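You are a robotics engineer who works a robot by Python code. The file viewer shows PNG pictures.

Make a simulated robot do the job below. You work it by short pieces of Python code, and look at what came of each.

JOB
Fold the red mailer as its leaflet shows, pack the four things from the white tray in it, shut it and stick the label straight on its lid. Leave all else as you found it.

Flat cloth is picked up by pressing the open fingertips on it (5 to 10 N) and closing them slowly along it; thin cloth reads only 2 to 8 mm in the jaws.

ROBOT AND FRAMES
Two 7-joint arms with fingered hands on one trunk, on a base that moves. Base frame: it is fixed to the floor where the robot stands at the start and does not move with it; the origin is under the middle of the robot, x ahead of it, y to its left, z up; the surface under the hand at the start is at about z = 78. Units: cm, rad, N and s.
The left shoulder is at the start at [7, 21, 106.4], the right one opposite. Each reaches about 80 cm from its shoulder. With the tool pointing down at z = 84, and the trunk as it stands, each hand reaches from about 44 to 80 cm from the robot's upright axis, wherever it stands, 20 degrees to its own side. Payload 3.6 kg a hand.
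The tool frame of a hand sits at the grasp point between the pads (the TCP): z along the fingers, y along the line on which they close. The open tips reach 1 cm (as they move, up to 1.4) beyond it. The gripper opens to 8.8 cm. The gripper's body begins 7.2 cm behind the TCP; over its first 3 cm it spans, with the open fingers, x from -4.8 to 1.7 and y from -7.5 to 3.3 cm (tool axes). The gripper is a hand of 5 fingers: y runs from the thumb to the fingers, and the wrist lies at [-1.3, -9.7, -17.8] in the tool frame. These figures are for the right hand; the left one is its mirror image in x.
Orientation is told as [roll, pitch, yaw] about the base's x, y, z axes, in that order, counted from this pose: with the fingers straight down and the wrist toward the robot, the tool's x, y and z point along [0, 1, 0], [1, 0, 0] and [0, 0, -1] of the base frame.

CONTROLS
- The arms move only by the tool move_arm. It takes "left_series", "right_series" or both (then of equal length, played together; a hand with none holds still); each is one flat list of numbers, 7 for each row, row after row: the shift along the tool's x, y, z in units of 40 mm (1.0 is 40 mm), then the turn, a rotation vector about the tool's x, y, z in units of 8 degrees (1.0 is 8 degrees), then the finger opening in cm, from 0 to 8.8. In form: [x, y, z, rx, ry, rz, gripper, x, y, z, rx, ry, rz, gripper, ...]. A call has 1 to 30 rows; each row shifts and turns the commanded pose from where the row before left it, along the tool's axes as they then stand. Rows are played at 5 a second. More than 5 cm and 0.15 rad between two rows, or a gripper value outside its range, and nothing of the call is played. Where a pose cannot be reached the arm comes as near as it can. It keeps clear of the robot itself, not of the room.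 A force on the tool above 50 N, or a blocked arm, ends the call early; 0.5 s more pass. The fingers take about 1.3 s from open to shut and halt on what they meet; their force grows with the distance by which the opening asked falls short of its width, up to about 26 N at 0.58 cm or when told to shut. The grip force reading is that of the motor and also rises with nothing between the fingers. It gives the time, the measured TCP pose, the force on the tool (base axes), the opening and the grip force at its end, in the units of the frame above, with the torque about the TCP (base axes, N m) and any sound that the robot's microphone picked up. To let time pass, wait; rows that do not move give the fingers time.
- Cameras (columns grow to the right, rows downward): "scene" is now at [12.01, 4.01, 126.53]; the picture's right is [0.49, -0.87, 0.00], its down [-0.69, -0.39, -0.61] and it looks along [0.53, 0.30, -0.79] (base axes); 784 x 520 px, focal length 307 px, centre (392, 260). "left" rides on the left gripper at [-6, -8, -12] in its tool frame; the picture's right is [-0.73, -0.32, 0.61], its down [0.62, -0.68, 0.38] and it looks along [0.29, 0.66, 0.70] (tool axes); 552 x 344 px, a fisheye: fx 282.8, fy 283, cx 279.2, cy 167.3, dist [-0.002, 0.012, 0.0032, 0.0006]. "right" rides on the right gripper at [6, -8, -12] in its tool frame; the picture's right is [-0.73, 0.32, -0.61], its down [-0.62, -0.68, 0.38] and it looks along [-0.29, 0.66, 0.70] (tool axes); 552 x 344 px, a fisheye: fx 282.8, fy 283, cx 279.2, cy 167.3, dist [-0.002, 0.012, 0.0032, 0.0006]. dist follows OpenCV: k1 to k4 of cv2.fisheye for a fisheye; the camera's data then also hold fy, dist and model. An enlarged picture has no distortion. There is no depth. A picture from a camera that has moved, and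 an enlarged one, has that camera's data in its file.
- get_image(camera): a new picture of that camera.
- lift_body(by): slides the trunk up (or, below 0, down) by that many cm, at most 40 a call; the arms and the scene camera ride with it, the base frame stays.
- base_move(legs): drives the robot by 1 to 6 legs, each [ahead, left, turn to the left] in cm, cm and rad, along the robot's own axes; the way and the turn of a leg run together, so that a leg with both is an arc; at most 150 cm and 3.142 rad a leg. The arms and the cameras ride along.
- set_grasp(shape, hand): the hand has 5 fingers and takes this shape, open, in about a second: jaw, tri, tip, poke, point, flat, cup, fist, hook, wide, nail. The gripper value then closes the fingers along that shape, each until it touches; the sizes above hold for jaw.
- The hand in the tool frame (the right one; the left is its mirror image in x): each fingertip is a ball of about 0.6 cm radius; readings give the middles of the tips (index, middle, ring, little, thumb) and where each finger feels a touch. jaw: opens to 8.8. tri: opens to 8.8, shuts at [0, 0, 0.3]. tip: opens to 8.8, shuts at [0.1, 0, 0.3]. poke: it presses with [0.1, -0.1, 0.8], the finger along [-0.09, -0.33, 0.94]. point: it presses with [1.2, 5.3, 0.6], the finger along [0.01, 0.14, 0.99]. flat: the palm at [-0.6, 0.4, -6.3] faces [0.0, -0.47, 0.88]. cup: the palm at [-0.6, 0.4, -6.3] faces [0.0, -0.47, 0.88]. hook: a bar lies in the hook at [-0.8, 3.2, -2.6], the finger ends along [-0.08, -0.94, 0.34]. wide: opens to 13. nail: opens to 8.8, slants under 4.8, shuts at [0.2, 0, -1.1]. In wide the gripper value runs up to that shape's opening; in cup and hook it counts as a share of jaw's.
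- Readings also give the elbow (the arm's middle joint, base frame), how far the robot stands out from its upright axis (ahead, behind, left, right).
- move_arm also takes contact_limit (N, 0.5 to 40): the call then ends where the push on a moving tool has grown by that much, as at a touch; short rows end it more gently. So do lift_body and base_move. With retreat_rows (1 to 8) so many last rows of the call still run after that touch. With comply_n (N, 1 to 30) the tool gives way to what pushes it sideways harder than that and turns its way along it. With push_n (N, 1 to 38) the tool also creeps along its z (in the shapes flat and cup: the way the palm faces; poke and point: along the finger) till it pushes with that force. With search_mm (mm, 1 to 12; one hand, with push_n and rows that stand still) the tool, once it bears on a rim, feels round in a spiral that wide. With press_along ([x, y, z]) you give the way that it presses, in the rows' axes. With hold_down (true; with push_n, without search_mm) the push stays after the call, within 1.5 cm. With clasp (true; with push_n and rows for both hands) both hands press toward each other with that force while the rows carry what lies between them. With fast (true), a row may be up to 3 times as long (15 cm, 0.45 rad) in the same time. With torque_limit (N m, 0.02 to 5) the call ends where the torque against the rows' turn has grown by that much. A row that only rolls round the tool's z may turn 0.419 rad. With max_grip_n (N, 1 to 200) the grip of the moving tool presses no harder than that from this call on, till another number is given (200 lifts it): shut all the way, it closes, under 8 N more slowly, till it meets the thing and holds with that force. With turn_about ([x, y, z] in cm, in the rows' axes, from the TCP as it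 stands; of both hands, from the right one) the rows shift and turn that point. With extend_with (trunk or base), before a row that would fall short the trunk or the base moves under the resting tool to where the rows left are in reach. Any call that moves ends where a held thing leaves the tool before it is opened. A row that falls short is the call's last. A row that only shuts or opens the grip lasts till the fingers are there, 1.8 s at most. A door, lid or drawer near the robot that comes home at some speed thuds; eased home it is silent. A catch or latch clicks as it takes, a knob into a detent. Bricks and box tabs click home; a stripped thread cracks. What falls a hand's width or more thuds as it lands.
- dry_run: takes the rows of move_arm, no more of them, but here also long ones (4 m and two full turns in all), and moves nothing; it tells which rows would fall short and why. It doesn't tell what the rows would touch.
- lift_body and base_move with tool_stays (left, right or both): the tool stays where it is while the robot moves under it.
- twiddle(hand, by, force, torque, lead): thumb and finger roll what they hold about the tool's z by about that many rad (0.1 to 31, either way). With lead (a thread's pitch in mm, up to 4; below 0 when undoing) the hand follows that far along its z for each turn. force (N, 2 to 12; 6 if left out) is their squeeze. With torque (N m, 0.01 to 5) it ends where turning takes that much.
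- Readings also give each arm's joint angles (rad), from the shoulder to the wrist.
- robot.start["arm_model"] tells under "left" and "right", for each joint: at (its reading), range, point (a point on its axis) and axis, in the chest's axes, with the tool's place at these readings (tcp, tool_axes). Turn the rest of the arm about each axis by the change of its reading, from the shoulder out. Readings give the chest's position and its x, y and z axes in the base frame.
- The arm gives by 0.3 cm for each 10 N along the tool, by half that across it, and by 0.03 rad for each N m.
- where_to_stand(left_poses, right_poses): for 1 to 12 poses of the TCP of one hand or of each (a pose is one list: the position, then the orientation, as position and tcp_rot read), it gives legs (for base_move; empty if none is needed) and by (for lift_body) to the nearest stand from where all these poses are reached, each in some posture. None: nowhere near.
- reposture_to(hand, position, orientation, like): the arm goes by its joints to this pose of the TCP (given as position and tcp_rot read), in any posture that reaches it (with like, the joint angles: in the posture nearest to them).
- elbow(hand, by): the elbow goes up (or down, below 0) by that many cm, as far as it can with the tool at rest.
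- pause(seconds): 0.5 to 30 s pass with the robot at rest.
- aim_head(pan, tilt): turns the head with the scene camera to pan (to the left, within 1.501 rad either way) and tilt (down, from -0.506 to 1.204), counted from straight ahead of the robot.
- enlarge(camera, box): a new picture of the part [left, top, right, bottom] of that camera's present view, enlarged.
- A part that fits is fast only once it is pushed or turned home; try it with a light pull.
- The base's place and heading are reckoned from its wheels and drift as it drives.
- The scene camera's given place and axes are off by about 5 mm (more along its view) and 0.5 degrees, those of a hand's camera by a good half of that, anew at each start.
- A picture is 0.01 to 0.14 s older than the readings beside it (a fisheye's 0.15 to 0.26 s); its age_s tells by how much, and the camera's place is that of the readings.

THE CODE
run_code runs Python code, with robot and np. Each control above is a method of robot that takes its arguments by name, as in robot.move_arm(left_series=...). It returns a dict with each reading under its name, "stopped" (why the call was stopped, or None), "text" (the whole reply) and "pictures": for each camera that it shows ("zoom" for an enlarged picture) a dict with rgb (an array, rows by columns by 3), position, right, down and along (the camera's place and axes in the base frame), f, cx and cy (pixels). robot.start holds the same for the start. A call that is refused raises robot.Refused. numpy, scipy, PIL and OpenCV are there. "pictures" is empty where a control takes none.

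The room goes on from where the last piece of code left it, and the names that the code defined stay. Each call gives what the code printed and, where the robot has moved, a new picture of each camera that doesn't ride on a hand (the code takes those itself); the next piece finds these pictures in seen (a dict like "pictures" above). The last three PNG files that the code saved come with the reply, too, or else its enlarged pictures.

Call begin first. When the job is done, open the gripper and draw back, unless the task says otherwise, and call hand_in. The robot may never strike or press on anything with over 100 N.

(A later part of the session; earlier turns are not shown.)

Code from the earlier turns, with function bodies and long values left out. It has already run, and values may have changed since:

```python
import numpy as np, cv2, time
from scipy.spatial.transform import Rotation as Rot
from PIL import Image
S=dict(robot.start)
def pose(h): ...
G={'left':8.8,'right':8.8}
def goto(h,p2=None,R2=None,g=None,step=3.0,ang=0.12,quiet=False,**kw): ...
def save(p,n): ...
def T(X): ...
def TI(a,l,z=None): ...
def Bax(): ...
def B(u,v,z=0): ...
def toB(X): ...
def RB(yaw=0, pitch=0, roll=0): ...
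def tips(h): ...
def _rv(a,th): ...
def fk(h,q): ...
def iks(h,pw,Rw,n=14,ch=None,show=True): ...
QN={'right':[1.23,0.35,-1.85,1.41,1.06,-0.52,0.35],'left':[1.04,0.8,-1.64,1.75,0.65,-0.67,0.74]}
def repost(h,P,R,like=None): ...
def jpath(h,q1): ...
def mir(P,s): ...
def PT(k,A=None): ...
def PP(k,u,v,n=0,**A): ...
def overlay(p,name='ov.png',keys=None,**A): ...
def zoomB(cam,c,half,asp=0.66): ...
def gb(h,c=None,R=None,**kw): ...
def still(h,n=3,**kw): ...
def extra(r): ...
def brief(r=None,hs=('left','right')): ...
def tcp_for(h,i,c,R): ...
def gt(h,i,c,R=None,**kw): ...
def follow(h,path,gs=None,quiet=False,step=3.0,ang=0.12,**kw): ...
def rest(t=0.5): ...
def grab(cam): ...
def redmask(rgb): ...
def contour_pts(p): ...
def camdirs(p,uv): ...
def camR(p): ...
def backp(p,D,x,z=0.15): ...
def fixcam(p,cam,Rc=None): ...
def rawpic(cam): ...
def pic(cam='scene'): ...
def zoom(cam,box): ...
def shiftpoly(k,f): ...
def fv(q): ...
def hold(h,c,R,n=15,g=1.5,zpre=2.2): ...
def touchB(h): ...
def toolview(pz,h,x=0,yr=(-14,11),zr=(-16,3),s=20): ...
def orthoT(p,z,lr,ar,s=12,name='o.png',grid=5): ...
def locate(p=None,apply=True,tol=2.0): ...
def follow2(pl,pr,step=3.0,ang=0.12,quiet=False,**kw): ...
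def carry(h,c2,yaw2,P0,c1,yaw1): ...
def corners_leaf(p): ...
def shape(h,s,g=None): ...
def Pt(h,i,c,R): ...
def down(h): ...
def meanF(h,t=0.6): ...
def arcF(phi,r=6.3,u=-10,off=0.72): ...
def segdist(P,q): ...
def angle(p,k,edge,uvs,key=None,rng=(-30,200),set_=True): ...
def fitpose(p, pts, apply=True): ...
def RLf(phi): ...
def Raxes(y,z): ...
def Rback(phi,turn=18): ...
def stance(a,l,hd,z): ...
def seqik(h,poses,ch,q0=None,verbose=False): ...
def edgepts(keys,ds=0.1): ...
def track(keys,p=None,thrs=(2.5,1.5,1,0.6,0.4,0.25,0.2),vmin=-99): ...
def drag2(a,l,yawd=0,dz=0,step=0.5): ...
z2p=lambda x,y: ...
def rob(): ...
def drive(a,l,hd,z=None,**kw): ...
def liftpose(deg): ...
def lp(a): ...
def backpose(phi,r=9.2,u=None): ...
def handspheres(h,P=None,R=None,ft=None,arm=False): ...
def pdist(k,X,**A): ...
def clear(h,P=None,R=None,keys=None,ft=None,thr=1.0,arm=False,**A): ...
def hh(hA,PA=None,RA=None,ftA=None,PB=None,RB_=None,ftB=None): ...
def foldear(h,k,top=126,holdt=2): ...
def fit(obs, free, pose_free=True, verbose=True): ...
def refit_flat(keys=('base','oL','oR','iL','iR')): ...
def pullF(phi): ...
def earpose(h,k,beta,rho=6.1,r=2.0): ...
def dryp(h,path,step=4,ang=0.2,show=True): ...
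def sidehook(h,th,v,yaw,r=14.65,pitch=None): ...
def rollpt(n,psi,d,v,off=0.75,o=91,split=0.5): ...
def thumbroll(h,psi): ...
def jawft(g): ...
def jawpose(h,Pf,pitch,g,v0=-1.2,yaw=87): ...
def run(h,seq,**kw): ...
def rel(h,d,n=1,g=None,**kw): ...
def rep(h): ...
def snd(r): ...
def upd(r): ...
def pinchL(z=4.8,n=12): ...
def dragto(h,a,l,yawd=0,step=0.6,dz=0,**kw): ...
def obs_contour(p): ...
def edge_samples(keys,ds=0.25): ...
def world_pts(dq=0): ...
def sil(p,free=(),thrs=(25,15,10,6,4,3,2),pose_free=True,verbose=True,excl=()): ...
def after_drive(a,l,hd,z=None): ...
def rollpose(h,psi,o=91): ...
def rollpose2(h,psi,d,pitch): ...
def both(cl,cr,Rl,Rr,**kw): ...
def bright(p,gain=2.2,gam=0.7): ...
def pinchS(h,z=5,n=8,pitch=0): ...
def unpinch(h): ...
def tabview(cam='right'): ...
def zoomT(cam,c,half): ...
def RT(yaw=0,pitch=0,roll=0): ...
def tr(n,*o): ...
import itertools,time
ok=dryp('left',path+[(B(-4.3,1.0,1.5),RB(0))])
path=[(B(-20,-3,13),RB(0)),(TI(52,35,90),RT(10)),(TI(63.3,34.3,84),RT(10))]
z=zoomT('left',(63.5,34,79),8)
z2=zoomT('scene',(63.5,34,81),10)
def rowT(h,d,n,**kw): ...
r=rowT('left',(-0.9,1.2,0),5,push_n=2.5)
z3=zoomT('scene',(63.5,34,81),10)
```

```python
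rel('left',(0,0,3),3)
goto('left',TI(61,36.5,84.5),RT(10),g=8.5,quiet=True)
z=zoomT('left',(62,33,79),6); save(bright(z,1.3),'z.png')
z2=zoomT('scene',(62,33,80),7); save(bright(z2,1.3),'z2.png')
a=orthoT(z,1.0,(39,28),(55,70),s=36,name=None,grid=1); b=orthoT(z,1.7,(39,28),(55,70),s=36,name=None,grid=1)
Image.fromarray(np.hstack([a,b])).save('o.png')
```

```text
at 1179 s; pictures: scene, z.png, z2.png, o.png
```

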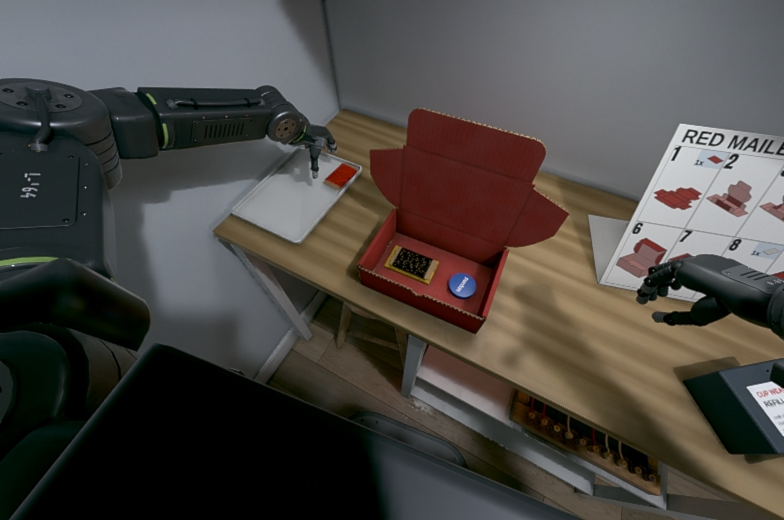

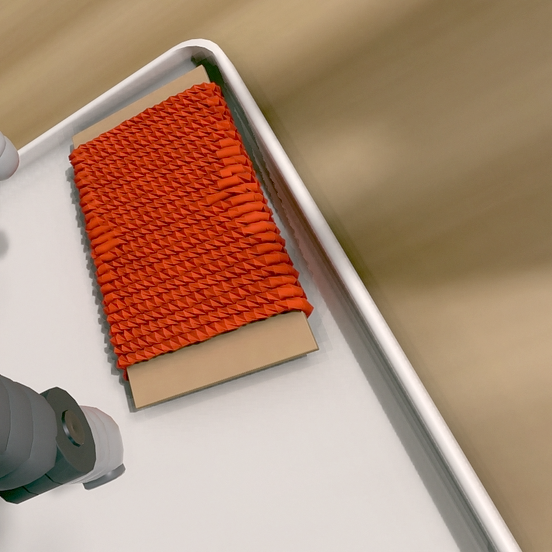

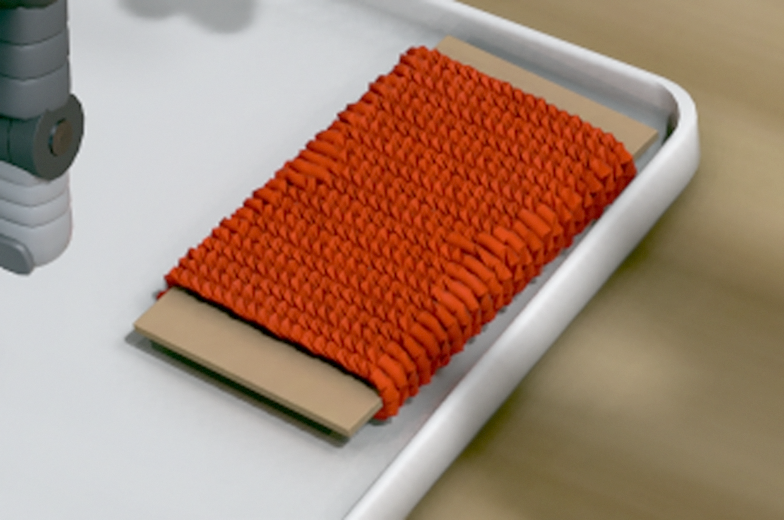

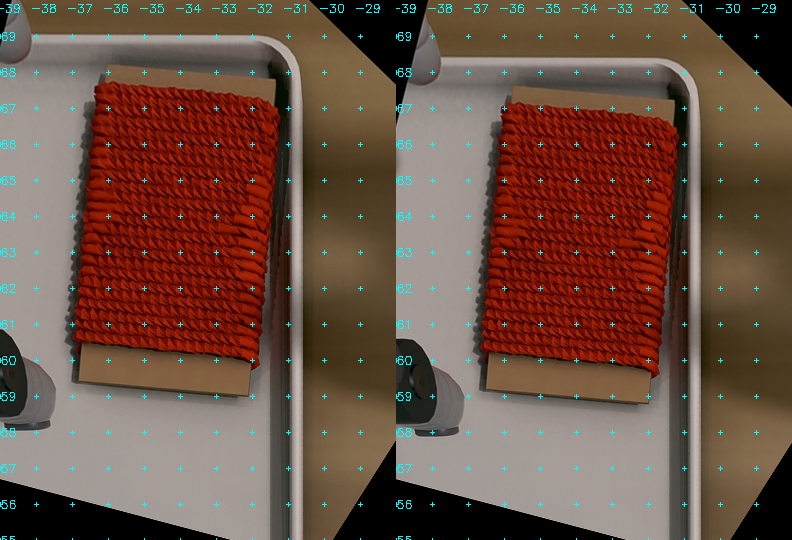

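```python
R=RT(5,-14,0)
def thumbT(a,l,z,R,**kw): return gt('left',4,toB(TI(a,l,z)),R,**kw)
thumbT(57.6,31.75,82,R,g=7.5,quiet=True)
thumbT(57.6,31.75,80.2,R,quiet=True,contact_limit=3)
thumbT(57.6,31.75,78.6,R,step=0.15,contact_limit=1.5)
print([T(B(*t)).round(2) for t in tips('left')])
z=zoomT('left',(59,32,79),4); save(bright(z,1.3),'z.png')
z2=zoomT('scene',(60,33,80),7); save(bright(z2,1.3),'z2.png')
```

```text
left_touch : [None, None, None, None, [-0.45, -4.73, 0.39]]
   STOP: stopped in row 11 (left hand): the force on the tool changed by as much as was asked; the commanded pose now lies on the row's line, as far along as t
L B [-29.56  15.58   2.3 ] yaw,pitch,roll [  2.5 -13.7  -0.3] F(B) [-0.9 -0.1  0.6] w 7.53 q [ 1.35  1.   -1.85  1.46  0.55 -0.41  1.19] elbowT [ 23.  38. 109.]
[array([66.08, 31.69, 81.02]), array([65.92, 33.13, 81.05]), array([59.87, 34.01, 84.7 ]), array([59.55, 34.92, 85.14]), array([57.52, 31.69, 78.96])]
at 1184 s; pictures: scene, z.png, z2.png
```

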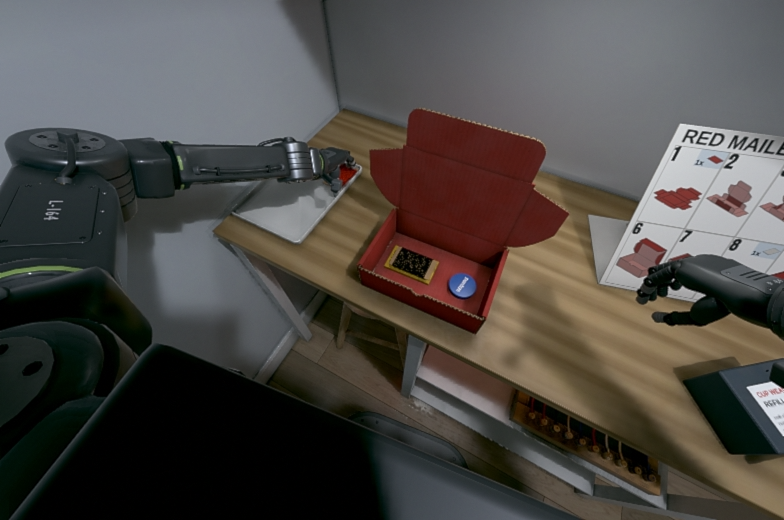

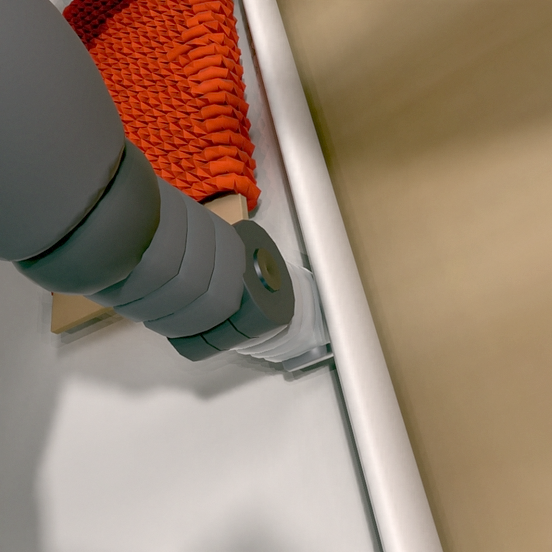

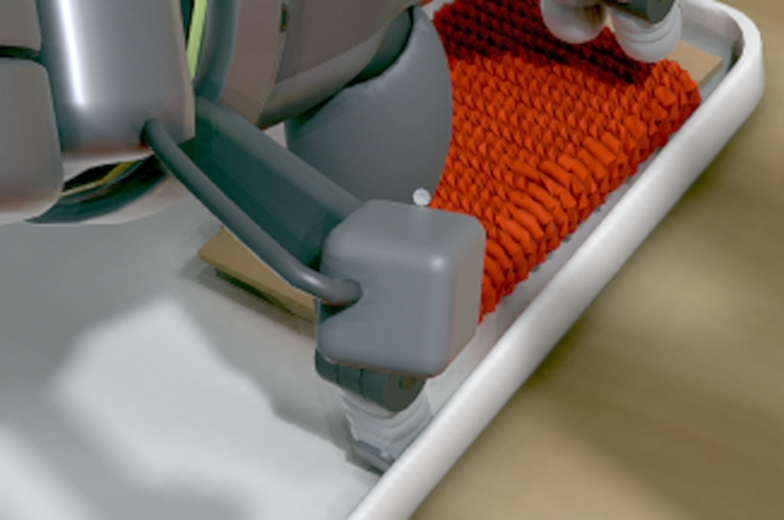

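```python
rowT('left',(0,0.03,0.08),1)
r=rowT('left',(1.3,0,0),6,contact_limit=2); brief(r,('left',))
print(T(B(*tips('left')[4])).round(2))
zA=zoomT('left',(61,33,79),6)
r=rowT('left',(0.3,2.0,0),8,contact_limit=3); brief(r,('left',))
z=zoomT('left',(61,33,79),6); Image.fromarray(np.hstack([zA['rgb'],z['rgb']])).save('z.png')
z2=zoomT('scene',(62,34,80),9); save(bright(z2,1.3),'z2.png')
```

```text
L B [-29.56  16.92   2.65] yaw,pitch,roll [  2.5 -14.2  -0.2] F(B) [-0.6 -0.   0.1] w 7.49 q [ 1.35  0.97 -1.86  1.41  0.57 -0.4   1.18] elbowT [ 24.  38. 109.]
[58.87 31.75 79.28]
    left_touch : [None, None, None, None, [0.19, -4.01, 0.37]]
L B [-31.66  17.37   2.62] yaw,pitch,roll [  2.5 -14.2  -0.2] F(B) [0.1 0.2 1.3] w 7.39 q [ 1.38  0.96 -1.9   1.34  0.66 -0.33  1.1 ] elbowT [ 24.  37. 109.]
at 1188 s; pictures: scene, z.png, z2.png
```

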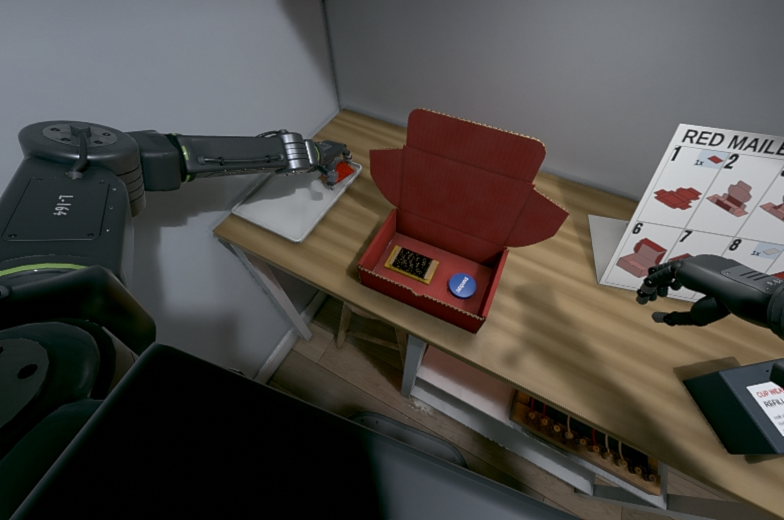

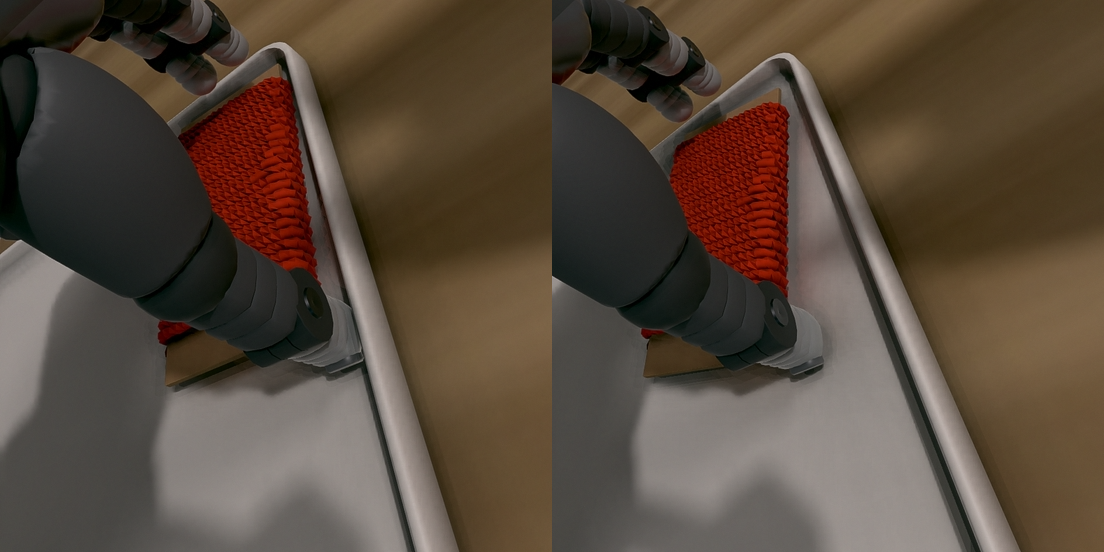

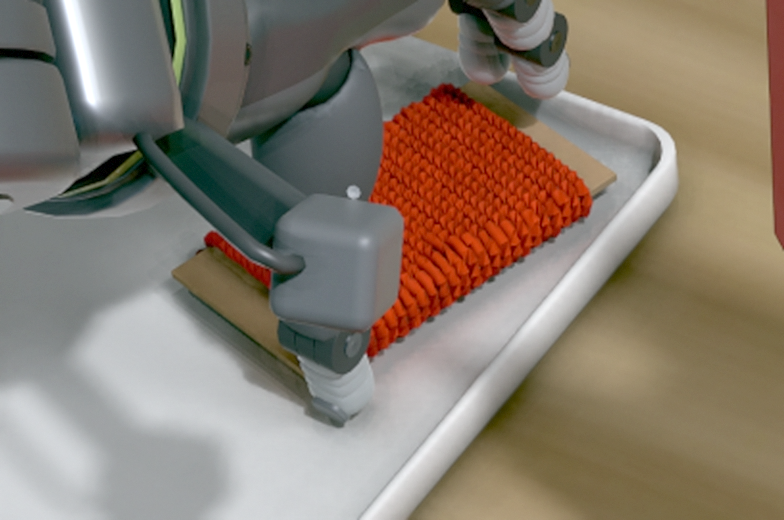

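```python
rowT('left',(-0.5,-0.3,0),1); rowT('left',(0,0,4),3)
path=[(TI(62,36.5,85),RT(30)),(TI(63.3,36,84),RT(70))]
if dryp('left',path+[(TI(63.3,36,79.3),RT(70))]): follow('left',path,gs=[7.2,7.2])
z=zoomT('left',(63.5,35,79),8); save(bright(z,1.3),'z.png')
z2=zoomT('scene',(63.5,35,80),9); save(bright(z2,1.3),'z2.png')
a=orthoT(z,1.05,(42,28),(55,70),s=36,name=None,grid=1); b=orthoT(z2,1.05,(42,28),(55,70),s=36,name=None,grid=1)
Image.fromarray(np.hstack([a,b])).save('o.png')
```

```text
9 every row is in reach
L B [-33.41  17.42   6.08] yaw,pitch,roll [67.3 -0.2  0.1] F(B) [0.1 0.7 0.8] w 7.26 q [ 1.53  0.66 -1.94  1.09  1.03 -1.23  1.74] elbowT [ 32.  32. 112.]
at 1193 s; pictures: scene, z.png, z2.png, o.png
```

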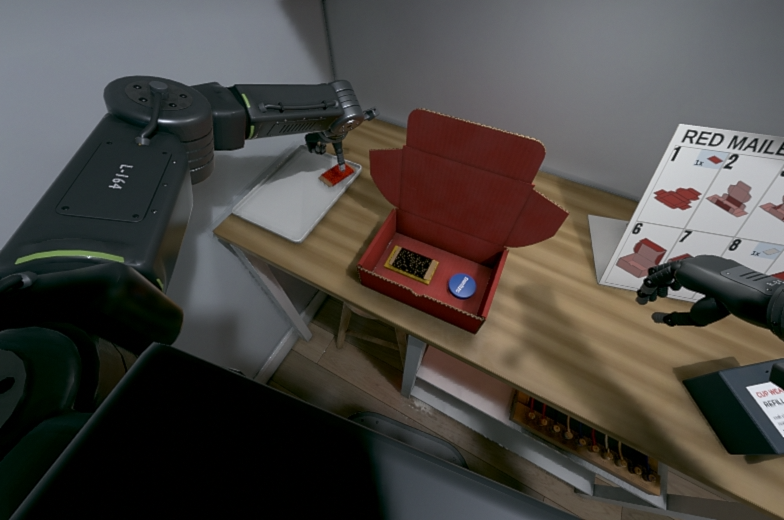

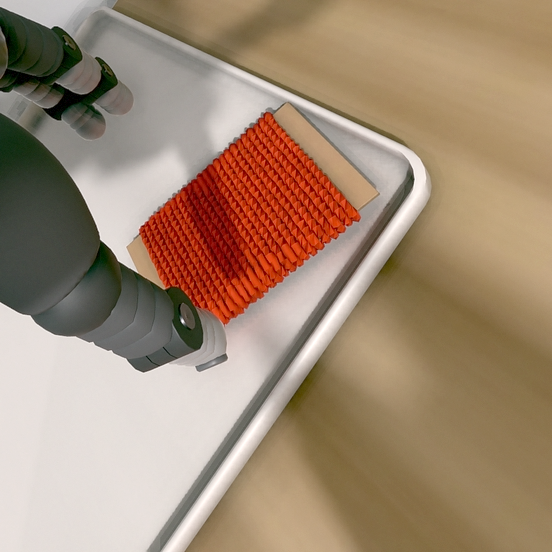

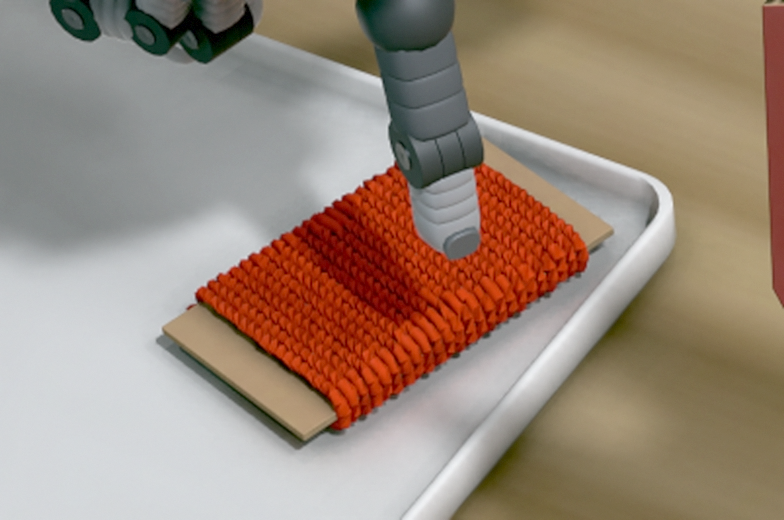

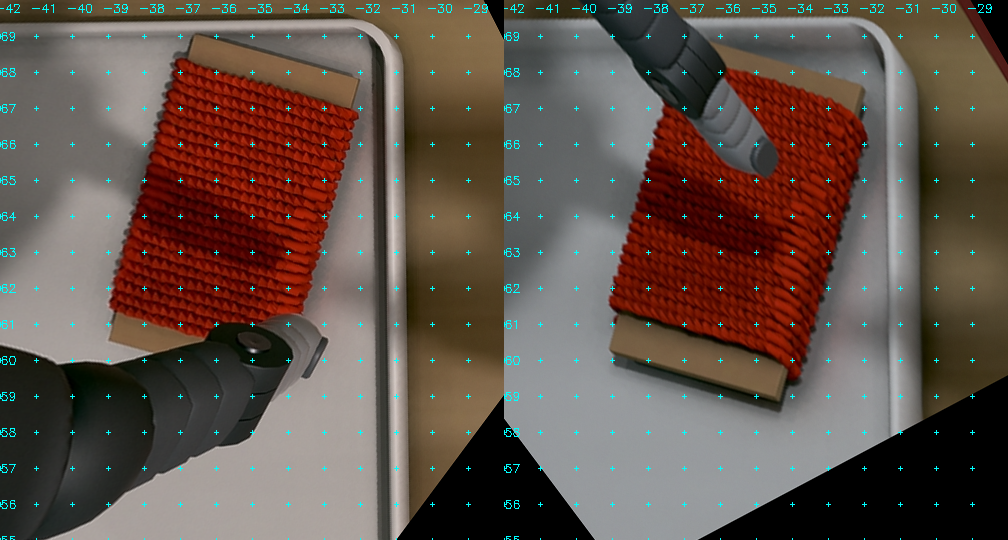

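```python
R=RT(74.7)
goto('left',TI(63.45,35.9,81.4),R,g=6.4,quiet=True,contact_limit=3)
goto('left',TI(63.45,35.9,78.6),R,step=0.2,contact_limit=2.0)
print(T(pose('left')[0]).round(2),[T(B(*t)).round(1) for t in tips('left')])
if pose('left')[0][2]<79.7:
    rel('left',(0,0,0.12),1)
    G['left']=0
    r=still('left',7,max_grip_n=10); brief(r,('left',)); print(S['left_finger_force'],S['left_fingertips'])
    rowT('left',(-0.5,0.3,2.5),4)
    print(S['left_width'],S['left_finger_force'])
z=zoomT('left',(63.5,35.5,81),8); save(bright(z,1.3),'z.png')
z2=zoomT('scene',(63.5,35.5,81),9); save(bright(z2,1.3),'z2.png')
```

```text
STOP: stopped in row 13 (left hand): the force on the tool changed by as much as was asked; the commanded pose now lies on the row's line, as far along as t
L B [-33.4   17.48   1.53] yaw,pitch,roll [72.3  0.  -0.1] F(B) [-0.   0.4  0.3] w 6.73 q [ 1.41  0.58 -1.92  0.93  1.02 -1.2   1.8 ] elbowT [ 33.  30. 109.]
[63.46 35.95 79.53] [array([65.1, 39.5, 79.2]), array([63.8, 39.8, 79.2]), array([61.3, 35.9, 84.1]), array([60.3, 36.1, 84.6]), array([62.4, 32.3, 79.3])]
    left_mean force : [0.03, -0.01, -0.05]
    left_touch : [[-0.72, 2.51, 0.29], [0.67, 2.33, 0.32], None, None, [0.05, -2.78, 0.11]]
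    right_mean force : [-0.07, -0.01, 0.24]
L B [-33.23  17.47   1.51] yaw,pitch,roll [72.3  0.1 -0.2] F(B) [0.4 0.4 0. ] w 4.57 q [ 1.42  0.58 -1.91  0.94  1.02 -1.2   1.8 ] elbowT [ 33.  30. 109.]
10.4 [[-0.71, 2.72, 0.34], [0.63, 2.89, 0.27], [2.09, -0.65, -5.33], [3.11, -0.57, -5.79], [-0.03, -3.23, 0.14]]
4.57 9.6
at 1202 s; pictures: scene, z.png, z2.png
```

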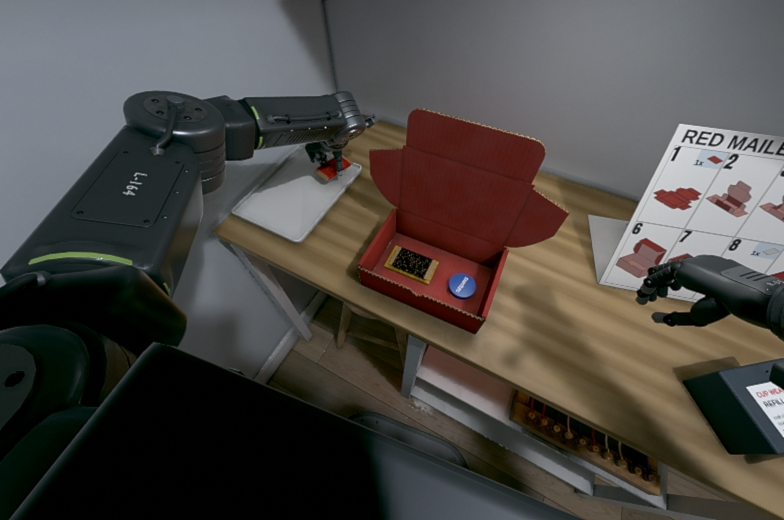

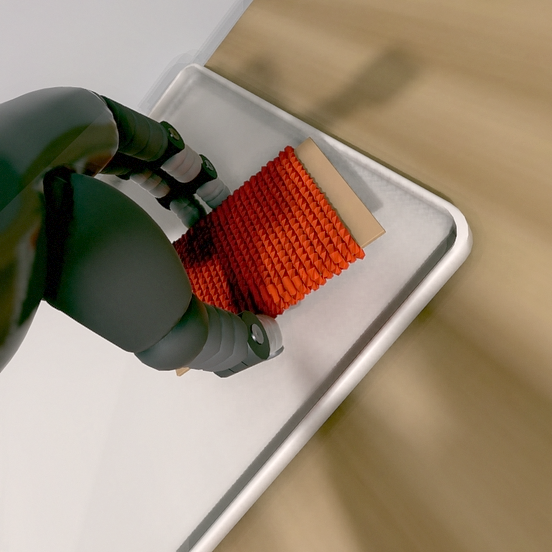

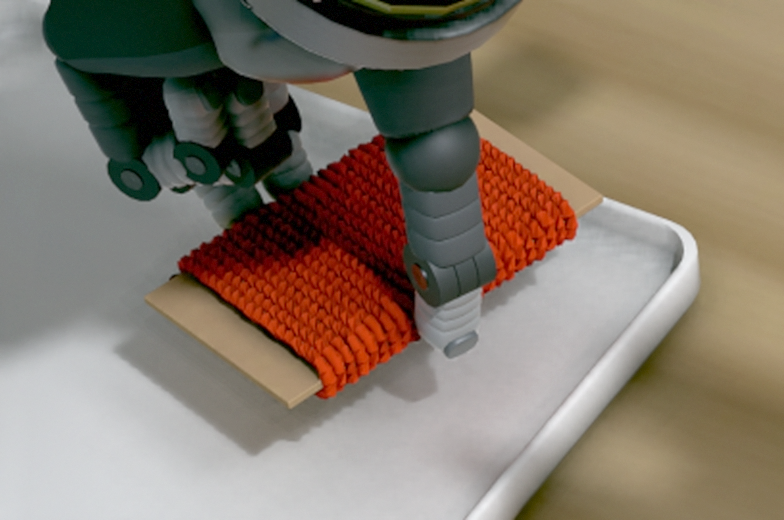

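```python
path=[(TI(57,37,87),RT(55)),(TI(47,33,91),RT(20)),(B(-18,-0.5,12),RB(0)),(B(-4.8,1.0,12),RB(0))]
ok=dryp('left',path+[(B(-4.8,1.0,2.5),RB(0))])
print(clear('left',B(-4.8,1.0,3),RB(0),thr=1.5))
if ok:
    follow('left',path,step=2.5)
    print(S['left_width'])
    r=gb('left',(-4.8,1.0,4.4),RB(0),contact_limit=3,step=1.0)
    if not r['stopped']:
        gb('left',(-4.8,1.0,2.0),step=0.2,contact_limit=2.5)
z=zoomB('left',(-4,1,2),10); save(bright(z,1.5),'z.png')
```

```text
17 every row is in reach
{'f1:K': 1.4}
    left_touch : [[-0.59, 2.44, 0.23], [0.69, 2.38, 0.35], None, None, [0.03, -2.79, 0.18]]
L B [-4.76  1.01 11.97] yaw,pitch,roll [-0.   0.1  0.2] F(B) [-0.3  0.5 -0.2] w 4.59 q [ 1.67  0.77 -1.91  2.25  0.78 -1.26  1.58] elbowT [ 29.  34. 116.]
4.59
    left_touch : [[-0.71, 2.42, 0.3], [0.8, 2.33, 0.32], None, None, [-0.03, -2.79, 0.33]]
L B [-4.77  1.01  4.35] yaw,pitch,roll [ 0.1 -0.2 -0.3] F(B) [-0.5  0.1 -0.3] w 4.63 q [ 1.48  0.74 -1.96  2.16  0.55 -1.2   1.65] elbowT [ 30.  34. 111.]
    left_touch : [[-0.61, 2.38, 0.33], [0.81, 2.35, 0.32], None, None, [0.06, -2.75, 0.29]]
   STOP: stopped in row 8 (left hand): the force on the tool changed by as much as was asked; the commanded pose now lies on the row's line, as far along as th
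L B [-4.86  1.06  3.3 ] yaw,pitch,roll [ 0.1 -0.2 -0.3] F(B) [-0.2  0.2  1. ] w 4.65 q [ 1.48  0.73 -2.    2.15  0.54 -1.18  1.66] elbowT [ 30.  33. 110.]
at 1213 s; pictures: scene, z.png
```

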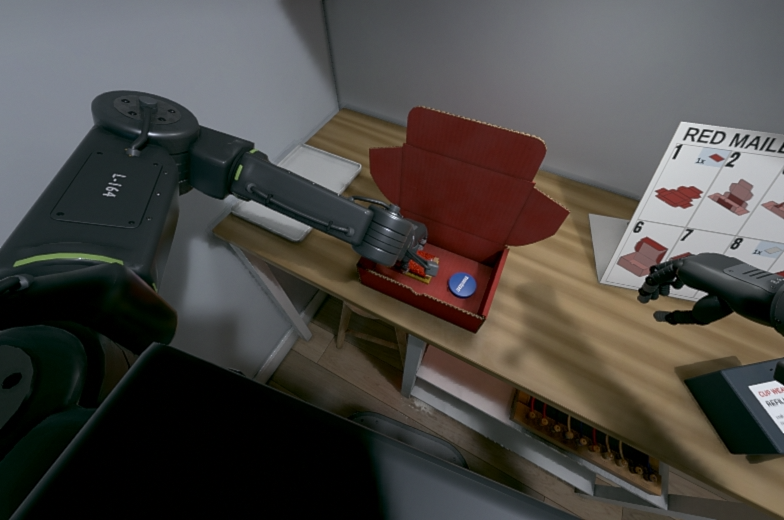

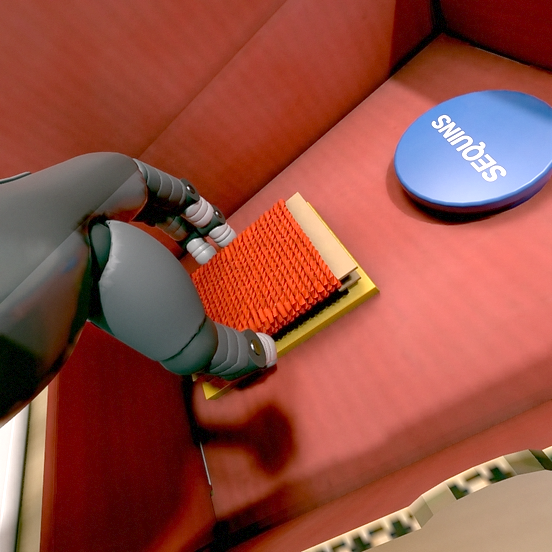

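```python
G['left']=6.2; still('left',4)
rel('left',(0,0,10),5,max_grip_n=200)
gb('left',(-24,-6,15),RB(-25))
shape('left','jaw',3)
r=upd(robot.aim_head(pan=-0.15,tilt=0.95))
pz=zoomB('scene',(0,2,10),36); sil(pz,['K']); save(pz,'z.png')
zl=zoomT('scene',(72,-47,88),33); save(zl,'zl.png')
```

```text
L B [-23.94  -5.99  15.13] yaw,pitch,roll [-25.1  -0.1  -0.1] F(B) [ 0.2 -0.2 -0.2] w 6.28 q [ 1.9   1.63 -1.98  2.28  1.4  -0.87  0.16] elbowT [  5.  42. 112.]
sil n 448 rms 1.1 T [47.45  1.86] yaw 2.4 {'K': 87.5}
at 1223 s; pictures: scene, z.png, zl.png
```

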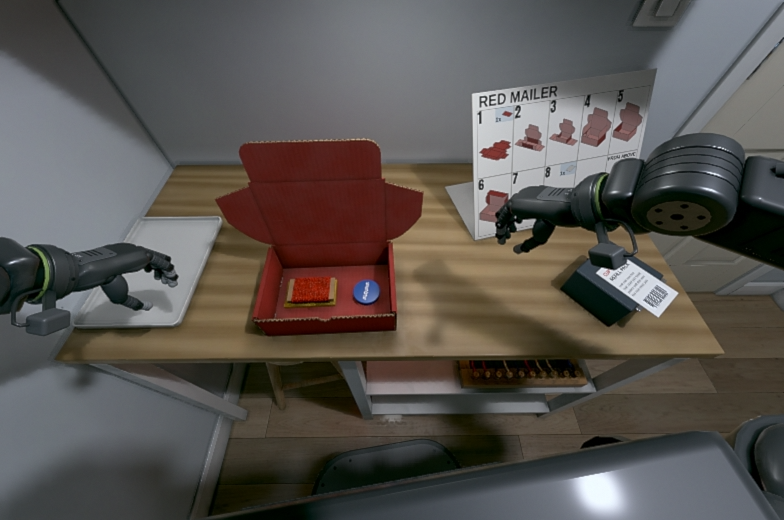

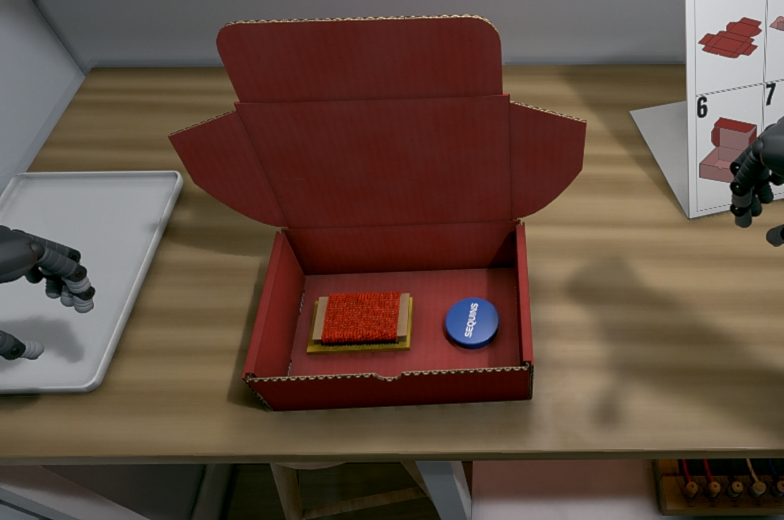

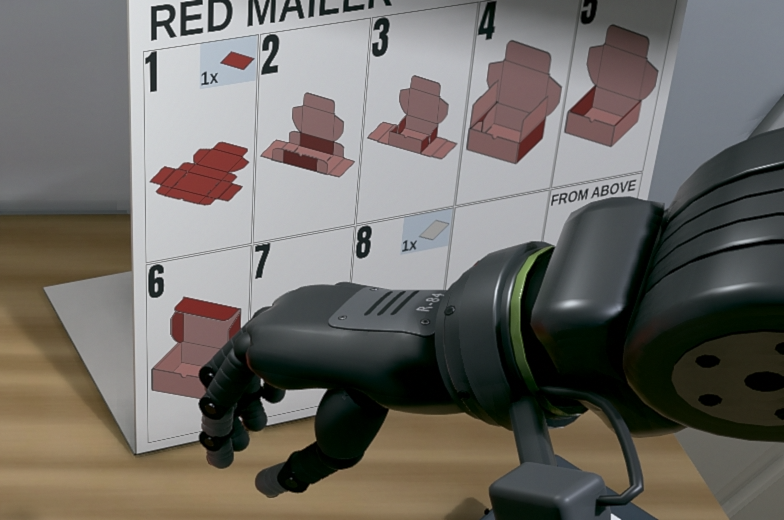

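```python
print(QN)
def RH(h,psi,th):
    s=1 if h=='left' else -1; p,t=np.radians(psi),np.radians(th)
    z=np.array([s*np.sin(p)*np.cos(t),np.cos(p)*np.cos(t),-np.sin(t)]); y=np.array([-s*np.cos(p),np.sin(p),0])
    return Bax()@np.c_[np.cross(y,z),y,z]
def flap_pt(h,w,s,n,dl,lid):
    k='dL' if h=='left' else 'dR'; sg=-1 if h=='left' else 1
    return PP(k,sg*(10.9+w),15.3+s,n,**{k:dl,'lid':lid})
def flap_pose(h,dl,lid,psi,th,g=4,w=4.2,s=9.8,off=0.72):
    R=RH(h,psi,th); c=flap_pt(h,w,s,-off,dl,lid); ft=jawft(g)*([1,1,1] if h=='right' else [-1,1,1])
    return B(*c)-R@ft[1],R
print(flap_pt('left',4.2,9.8,-.72,0,0),flap_pt('left',4.2,9.8,-.72,90,0))
print(jawft(4))
```

```text
{'right': [1.23, 0.35, -1.85, 1.41, 1.06, -0.52, 0.35], 'left': [1.04, 0.8, -1.64, 1.75, 0.65, -0.67, 0.74]}
[-15.1    9.18  17.45] [-11.62   4.26  17.67]
[[ 0.53  2.54  0.35]
 [-0.87  2.62  0.42]
 [-2.3   2.59  0.08]
 [-3.62  2.82 -1.  ]
 [ 0.03 -2.62  0.3 ]]
at 1223 s; pictures: none, as the robot has not moved
```

```python
def ftj(h,g): return jawft(g)*([1,1,1] if h=='right' else [-1,1,1])
def flap_seq(h): return [flap_pose(h,dl,6,psi,20) for dl,psi in [(0,72),(20,65),(40,55),(60,44),(80,33),(96,25)]]
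for (dl,psi) in [(0,72),(20,65),(40,55),(60,44),(80,33),(96,25)]:
    P,R=flap_pose('left',dl,6,psi,20); print(dl,toB(P).round(1),clear('left',P,R,ft=ftj('left',4),thr=0.6,dL=dl,lid=6))
def tuck_pose(tau,pit,t=4.3,u=2.5,lid=0):
    return B(*PP('tuck',u,30.3+t,0,tuck=tau,lid=lid)),RB(0,pit,0)
setsL={'flapL':flap_seq('left'),'holdL':[(B(-4.2,1,14),RB(-30,-5,-5)),(B(-4.2,1,4.2),RB(-30,-5,-5))],
       'closeL':[flap_pose('left',92,lid,25,th) for lid,th in [(5,35),(25,20),(48,5)]]}
setsR={'flapR':flap_seq('right'),'holdR':[(B(-4.2,1,14),RB(55,-5,5)),(B(-4.2,1,4.2),RB(55,-5,5))],
       'tuck':[tuck_pose(t,p) for t,p in [(0,-10),(30,-40),(60,-65),(95,-75)]],
       'closeR':[flap_pose('right',92,lid,25,th) for lid,th in [(5,35),(25,20),(48,5)]]}
for a,l,hd,z in itertools.product((-14,-6),(-9,-2),(-8,4),(114,122)):
    ch=stance(a,l,hd,z); out=[]
    for h,ss in (('left',setsL),('right',setsR)):
        for k,ps_ in ss.items():
            E,w,em=seqik(h,ps_,ch); out.append('%s %s%.2f'%(k,'' if E<0.3 else 'E%.0f '%E,w)+(' el%.0f'%em if h=='left' else ''))
    print(a,l,hd,z,out)
```

```text
0 [-14.4   5.6  18.5] {'f0:dL': 0.2, 'tip0:dL': 0.2, 'f1:dL': 0.2, 'tip1:dL': 0.0, 'f2:dL': -0.3, 'tip2:dL': -0.3, 'f3:dL': -0.0, 'tip3:dL': -0.6}
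20 [-14.1   4.3  18.4] {'f0:dL': 0.3, 'tip0:dL': 0.1, 'f1:dL': 0.5, 'tip1:dL': 0.0, 'f2:dL': 0.1, 'tip2:dL': -0.2, 'f3:dL': 0.2, 'tip3:dL': -0.1}
40 [-13.2   3.1  18.3] {'f0:dL': 0.4, 'tip0:dL': -0.0, 'tip1:dL': 0.0, 'f2:dL': 0.4, 'tip2:dL': 0.0, 'tip3:dL': 0.3}
60 [-11.8   2.3  18.2] {'f0:dL': 0.4, 'tip0:dL': -0.1, 'tip1:dL': 0.0, 'tip2:dL': 0.1}
80 [-10.2   1.9  18.2] {'f0:dL': 0.4, 'tip0:dL': -0.2, 'tip1:dL': 0.0, 'tip2:dL': 0.3}
96 [-8.8  2.  18.2] {'f0:dL': 0.4, 'tip0:dL': -0.3, 'tip1:dL': 0.0, 'tip2:dL': 0.4}
-14 -9 -8 114 ['flapL 0.36 el37', 'holdL 0.60 el32', 'closeL 0.00 el33', 'flapR E3 0.00', 'holdR E4 0.00', 'tuck E3 0.00', 'closeR 0.00']
-14 -9 -8 122 ['flapL 0.40 el36', 'holdL 0.74 el31', 'closeL 0.19 el19', 'flapR 0.00', 'holdR E6 0.00', 'tuck E3 0.00', 'closeR E0 0.00']
-14 -9 4 114 ['flapL 0.38 el37', 'holdL 0.58 el31', 'closeL 0.00 el31', 'flapR 0.21', 'holdR 0.36', 'tuck 0.18', 'closeR E4 0.00']
-14 -9 4 122 ['flapL 0.38 el35', 'holdL 0.71 el29', 'closeL 0.16 el17', 'flapR 0.23', 'holdR E1 0.19', 'tuck 0.19', 'closeR 0.04']
-14 -2 -8 114 ['flapL 0.33 el42', 'holdL 0.54 el36', 'closeL E3 0.00 el35', 'flapR E10 0.00', 'holdR 0.07', 'tuck 0.18', 'closeR 0.10']
-14 -2 -8 122 ['flapL 0.35 el41', 'holdL 0.66 el35', 'closeL 0.24 el16', 'flapR 0.23', 'holdR E3 0.08', 'tuck 0.20', 'closeR 0.07']
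-14 -2 4 114 ['flapL 0.34 el41', 'holdL 0.55 el34', 'closeL 0.00 el33', 'flapR E12 0.00', 'holdR 0.56', 'tuck 0.16', 'closeR 0.10']
-14 -2 4 122 ['flapL 0.31 el37', 'holdL 0.66 el32', 'closeL 0.18 el18', 'flapR 0.01', 'holdR 0.48', 'tuck 0.22', 'closeR 0.14']
-6 -9 -8 114 ['flapL E1 0.00 el41', 'holdL 0.49 el36', 'closeL 0.04 el11', 'flapR 0.12', 'holdR 0.25', 'tuck E11 0.00', 'closeR E8 0.00']
-6 -9 -8 122 ['flapL 0.16 el40', 'holdL 0.57 el35', 'closeL 0.10 el12', 'flapR 0.17', 'holdR 0.14', 'tuck 0.07', 'closeR 0.05']
-6 -9 4 114 ['flapL 0.31 el40', 'holdL 0.54 el35', 'closeL E2 0.00 el34', 'flapR 0.17', 'holdR 0.58', 'tuck E17 0.00', 'closeR 0.02']
-6 -9 4 122 ['flapL 0.39 el39', 'holdL 0.66 el34', 'closeL 0.15 el13', 'flapR 0.23', 'holdR 0.51', 'tuck E20 0.00', 'closeR 0.07']
-6 -2 -8 114 ['flapL 0.19 el45', 'holdL 0.46 el39', 'closeL 0.05 el15', 'flapR 0.23', 'holdR 0.48', 'tuck E15 0.00', 'closeR E6 0.00']
-6 -2 -8 122 ['flapL 0.35 el42', 'holdL 0.57 el38', 'closeL 0.12 el17', 'flapR 0.27', 'holdR 0.40', 'tuck 0.09', 'closeR 0.13']
-6 -2 4 114 ['flapL 0.28 el44', 'holdL 0.48 el38', 'closeL E7 0.00 el37', 'flapR 0.26', 'holdR 0.59', 'tuck E25 0.00', 'closeR 0.04']
-6 -2 4 122 ['flapL 0.33 el41', 'holdL 0.56 el37', 'closeL 0.17 el17', 'flapR 0.31', 'holdR 0.68', 'tuck E14 0.00', 'closeR 0.12']
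at 1223 s; pictures: none, as the robot has not moved
```

```python
FLAT=np.array([[0.99,7.94,-1.93],[-0.87,8.73,-1.34],[-2.7,7.9,-1.75],[-4.47,5.86,-2.65],[3.74,4.55,-3.86]])
def ftf(h): return FLAT*([1,1,1] if h=='right' else [-1,1,1])
def RF(h,psi,th): return Rot.from_rotvec(-np.radians(th)*Bax()[:,0]).as_matrix()@RH(h,psi,0)
def close_pose(h,dl,lid,th,psi=66,w=3.0,s=10,off=0.72):
    R=RF(h,psi,th); c=flap_pt(h,w,s,-off,dl,lid); return B(*c)-R@ftf(h)[1],R
for lid,th in [(5,35),(25,20),(48,5)]:
    P,R=close_pose('left',92,lid,th); print(lid,toB(P).round(1),clear('left',P,R,ft=ftf('left'),thr=1.0,dL=92,dR=92,lid=lid,tuck=62))
FS=[(0,76),(20,68),(40,58),(60,48),(80,40),(96,35)]
def flap_seq(h): return [flap_pose(h,dl,6,psi,20) for dl,psi in FS]
setsL['flapL']=flap_seq('left'); setsR['flapR']=flap_seq('right')
setsL['closeL']=[close_pose('left',92,lid,th) for lid,th in [(5,35),(25,20),(48,5)]]
setsR['closeR']=[close_pose('right',92,lid,th) for lid,th in [(5,35),(25,20),(48,5)]]
for a,l,hd,z in itertools.product((-16,-11,-6),(-9,-4),(0,6),(119,)):
    ch=stance(a,l,hd,z); out=[]
    for h,ss in (('left',setsL),('right',setsR)):
        for k,ps_ in ss.items():
            E,w,em=seqik(h,ps_,ch); out.append('%s %s%.2f'%(k,'' if E<0.3 else 'E%.0f '%E,w)+(' el%.0f'%em if h=='left' else ''))
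    print(a,l,hd,z,out)
ch=stance(-11,-6,4,119)
for h,ss in (('left',setsL),('right',setsR)):
    for k,ps_ in ss.items(): print(k); seqik(h,ps_,ch,verbose=True)
```

```text
5 [-6.7 -1.  22.5] {'f0:dL': 0.8, 'tip0:dL': 0.2, 'f1:dL': 0.6, 'tip1:dL': 0.0, 'f2:dL': 0.7, 'tip2:dL': 0.1, 'tip3:dL': 0.8}
25 [-6.7 -5.3 19.1] {'f0:dL': 0.8, 'tip0:dL': 0.2, 'f1:dL': 0.6, 'tip1:dL': 0.0, 'f2:dL': 0.7, 'tip2:dL': 0.1, 'tip3:dL': 0.8, 'th:tuck': 0.8, 'tip4:tuck': 1.0}
48 [-6.7 -8.5 14.1] {'f0:dL': 0.8, 'tip0:dL': 0.2, 'f1:dL': 0.6, 'tip1:dL': 0.0, 'f2:dL': 0.7, 'tip2:dL': 0.1, 'f3:oL': 1.0, 'f3:sL': 1.0, 'tip3:oL': 0.9, 'tip3:sL': 0.9, 'tip3:iL': 0.9, 'tip3:dL': 0.8, 'th:tuck': 0.7}
-16 -9 0 119 ['flapL 0.54 el32', 'holdL 0.67 el29', 'closeL 0.64 el36', 'flapR 0.29', 'holdR E3 0.08', 'tuck 0.01', 'closeR 0.47']
-16 -9 6 119 ['flapL 0.51 el31', 'holdL 0.66 el28', 'closeL 0.72 el35', 'flapR E1 0.00', 'holdR E1 0.22', 'tuck 0.22', 'closeR 0.42']
-16 -4 0 119 ['flapL 0.47 el38', 'holdL 0.64 el32', 'closeL 0.61 el37', 'flapR 0.36', 'holdR E2 0.07', 'tuck 0.31', 'closeR 0.53']
-16 -4 6 119 ['flapL 0.43 el36', 'holdL 0.64 el30', 'closeL 0.65 el36', 'flapR 0.39', 'holdR 0.44', 'tuck 0.23', 'closeR 0.49']
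-11 -9 0 119 ['flapL 0.54 el38', 'holdL 0.65 el33', 'closeL 0.45 el37', 'flapR 0.30', 'holdR 0.26', 'tuck E11 0.00', 'closeR 0.35']
-11 -9 6 119 ['flapL 0.53 el35', 'holdL 0.64 el32', 'closeL 0.53 el36', 'flapR 0.33', 'holdR 0.48', 'tuck E14 0.00', 'closeR 0.32']
-11 -4 0 119 ['flapL 0.48 el40', 'holdL 0.60 el35', 'closeL 0.42 el38', 'flapR E1 0.00', 'holdR 0.45', 'tuck 0.14', 'closeR 0.41']
-11 -4 6 119 ['flapL 0.45 el39', 'holdL 0.60 el34', 'closeL 0.50 el37', 'flapR E1 0.00', 'holdR 0.65', 'tuck E8 0.00', 'closeR 0.39']
-6 -9 0 119 ['flapL 0.36 el38', 'holdL 0.62 el35', 'closeL 0.29 el39', 'flapR 0.30', 'holdR 0.43', 'tuck E18 0.00', 'closeR 0.26']
-6 -9 6 119 ['flapL 0.44 el38', 'holdL 0.61 el34', 'closeL 0.35 el38', 'flapR 0.32', 'holdR 0.60', 'tuck E24 0.00', 'closeR 0.23']
-6 -4 0 119 ['flapL 0.37 el44', 'holdL 0.55 el37', 'closeL 0.25 el39', 'flapR 0.36', 'holdR 0.59', 'tuck E13 0.00', 'closeR 0.32']
-6 -4 6 119 ['flapL 0.44 el42', 'holdL 0.55 el36', 'closeL 0.32 el39', 'flapR 0.38', 'holdR 0.64', 'tuck E16 0.00', 'closeR 0.25']
flapL
   [ 0.73  0.79 -0.81  1.39  1.85 -0.39  0.48] 0.0 1.01 [ 10.  37. 103.]
   [ 0.71  0.88 -0.9   1.58  1.1  -0.23  1.32] 0.0 0.94 [  8.  38. 104.]
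   [ 0.39  0.66 -0.47  1.75  0.52 -0.51  1.61] 0.0 0.76 [ 5. 34. 97.]
   [ 0.26  0.41 -0.29  1.87  0.17 -0.71  1.68] 0.0 0.65 [ 3. 27. 92.]
   [ 0.2   0.2  -0.25  1.91 -0.11 -0.81  1.71] 0.0 0.6 [ 3. 21. 90.]
   [ 0.19  0.09 -0.26  1.91 -0.3  -0.85  1.77] 0.0 0.5 [ 3. 18. 90.]
holdL
   [ 1.25  0.65 -1.44  1.56  1.09 -0.8   0.48] 0.0 0.62 [ 18.  33. 111.]
   [ 1.06  0.57 -1.43  1.39  0.98 -0.64  0.41] 0.0 0.78 [ 17.  31. 106.]
closeL
   [ 0.68  0.82 -0.76  1.92  0.85 -0.79  2.14] 0.0 0.6 [  9.  37. 103.]
   [ 0.26  0.75 -0.53  2.03  0.52 -0.55  2.03] 0.0 0.48 [ 1. 36. 97.]
   [-0.01  0.62 -0.44  1.93  0.34 -0.12  1.83] 0.0 0.58 [-4. 32. 93.]
flapR
   [ 1.41  0.8  -1.91  1.54  2.22  0.23  0.66] 0.0 0.64 [ 21. -45. 114.]
   [ 1.5   0.79 -2.06  1.7   2.6   0.49  0.38] 0.0 0.26 [ 22. -45. 116.]
   [ 1.47  0.76 -2.03  1.82  2.83  0.79  0.2 ] 0.0 0.03 [ 22. -44. 115.]
   [ 0.68  0.64 -1.06  1.88  2.86  0.95 -0.54] 0.79 0.0 [ 16. -42. 100.]
   [ 0.48  0.39 -0.8   1.87  2.74  1.08 -0.77] 0.0 0.12 [ 13. -35.  94.]
   [ 0.32  0.12 -0.59  1.84  2.56  1.05 -0.98] 0.0 0.3 [  9. -28.  91.]
holdR
   [ 1.31  0.21 -1.48  1.16  1.4  -0.77  0.01] 0.0 0.61 [ 27. -28. 111.]
   [ 1.11  0.12 -1.42  0.94  1.36 -0.66 -0.2 ] 0.0 0.52 [ 25. -25. 106.]
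tuck
   [ 1.68  0.16 -1.7   1.19  0.95 -1.16  1.24] 0.0 0.26 [ 28. -27. 122.]
   [ 1.54  0.27 -1.76  1.6   0.16 -1.32  1.72] 0.0 0.09 [ 28. -30. 118.]
   [ 1.89 -0.14 -2.57  1.57  0.21 -1.41  2.59] 7.14 0.0 [ 26. -19. 126.]
   [ 1.01  0.25 -1.58  1.46 -0.97 -1.39  1.86] 0.0 0.02 [ 23. -29. 103.]
closeR
   [ 0.59  0.47 -0.65  1.94  0.52 -1.05  2.19] 0.0 0.36 [ 16. -38.  97.]
   [ 0.23  0.39 -0.53  2.05  0.22 -0.77  2.01] 0.0 0.46 [  7. -36.  91.]
   [-0.04  0.3  -0.46  1.94  0.04 -0.28  1.83] 0.0 0.57 [ -1. -34.  89.]
at 1223 s; pictures: none, as the robot has not moved
```

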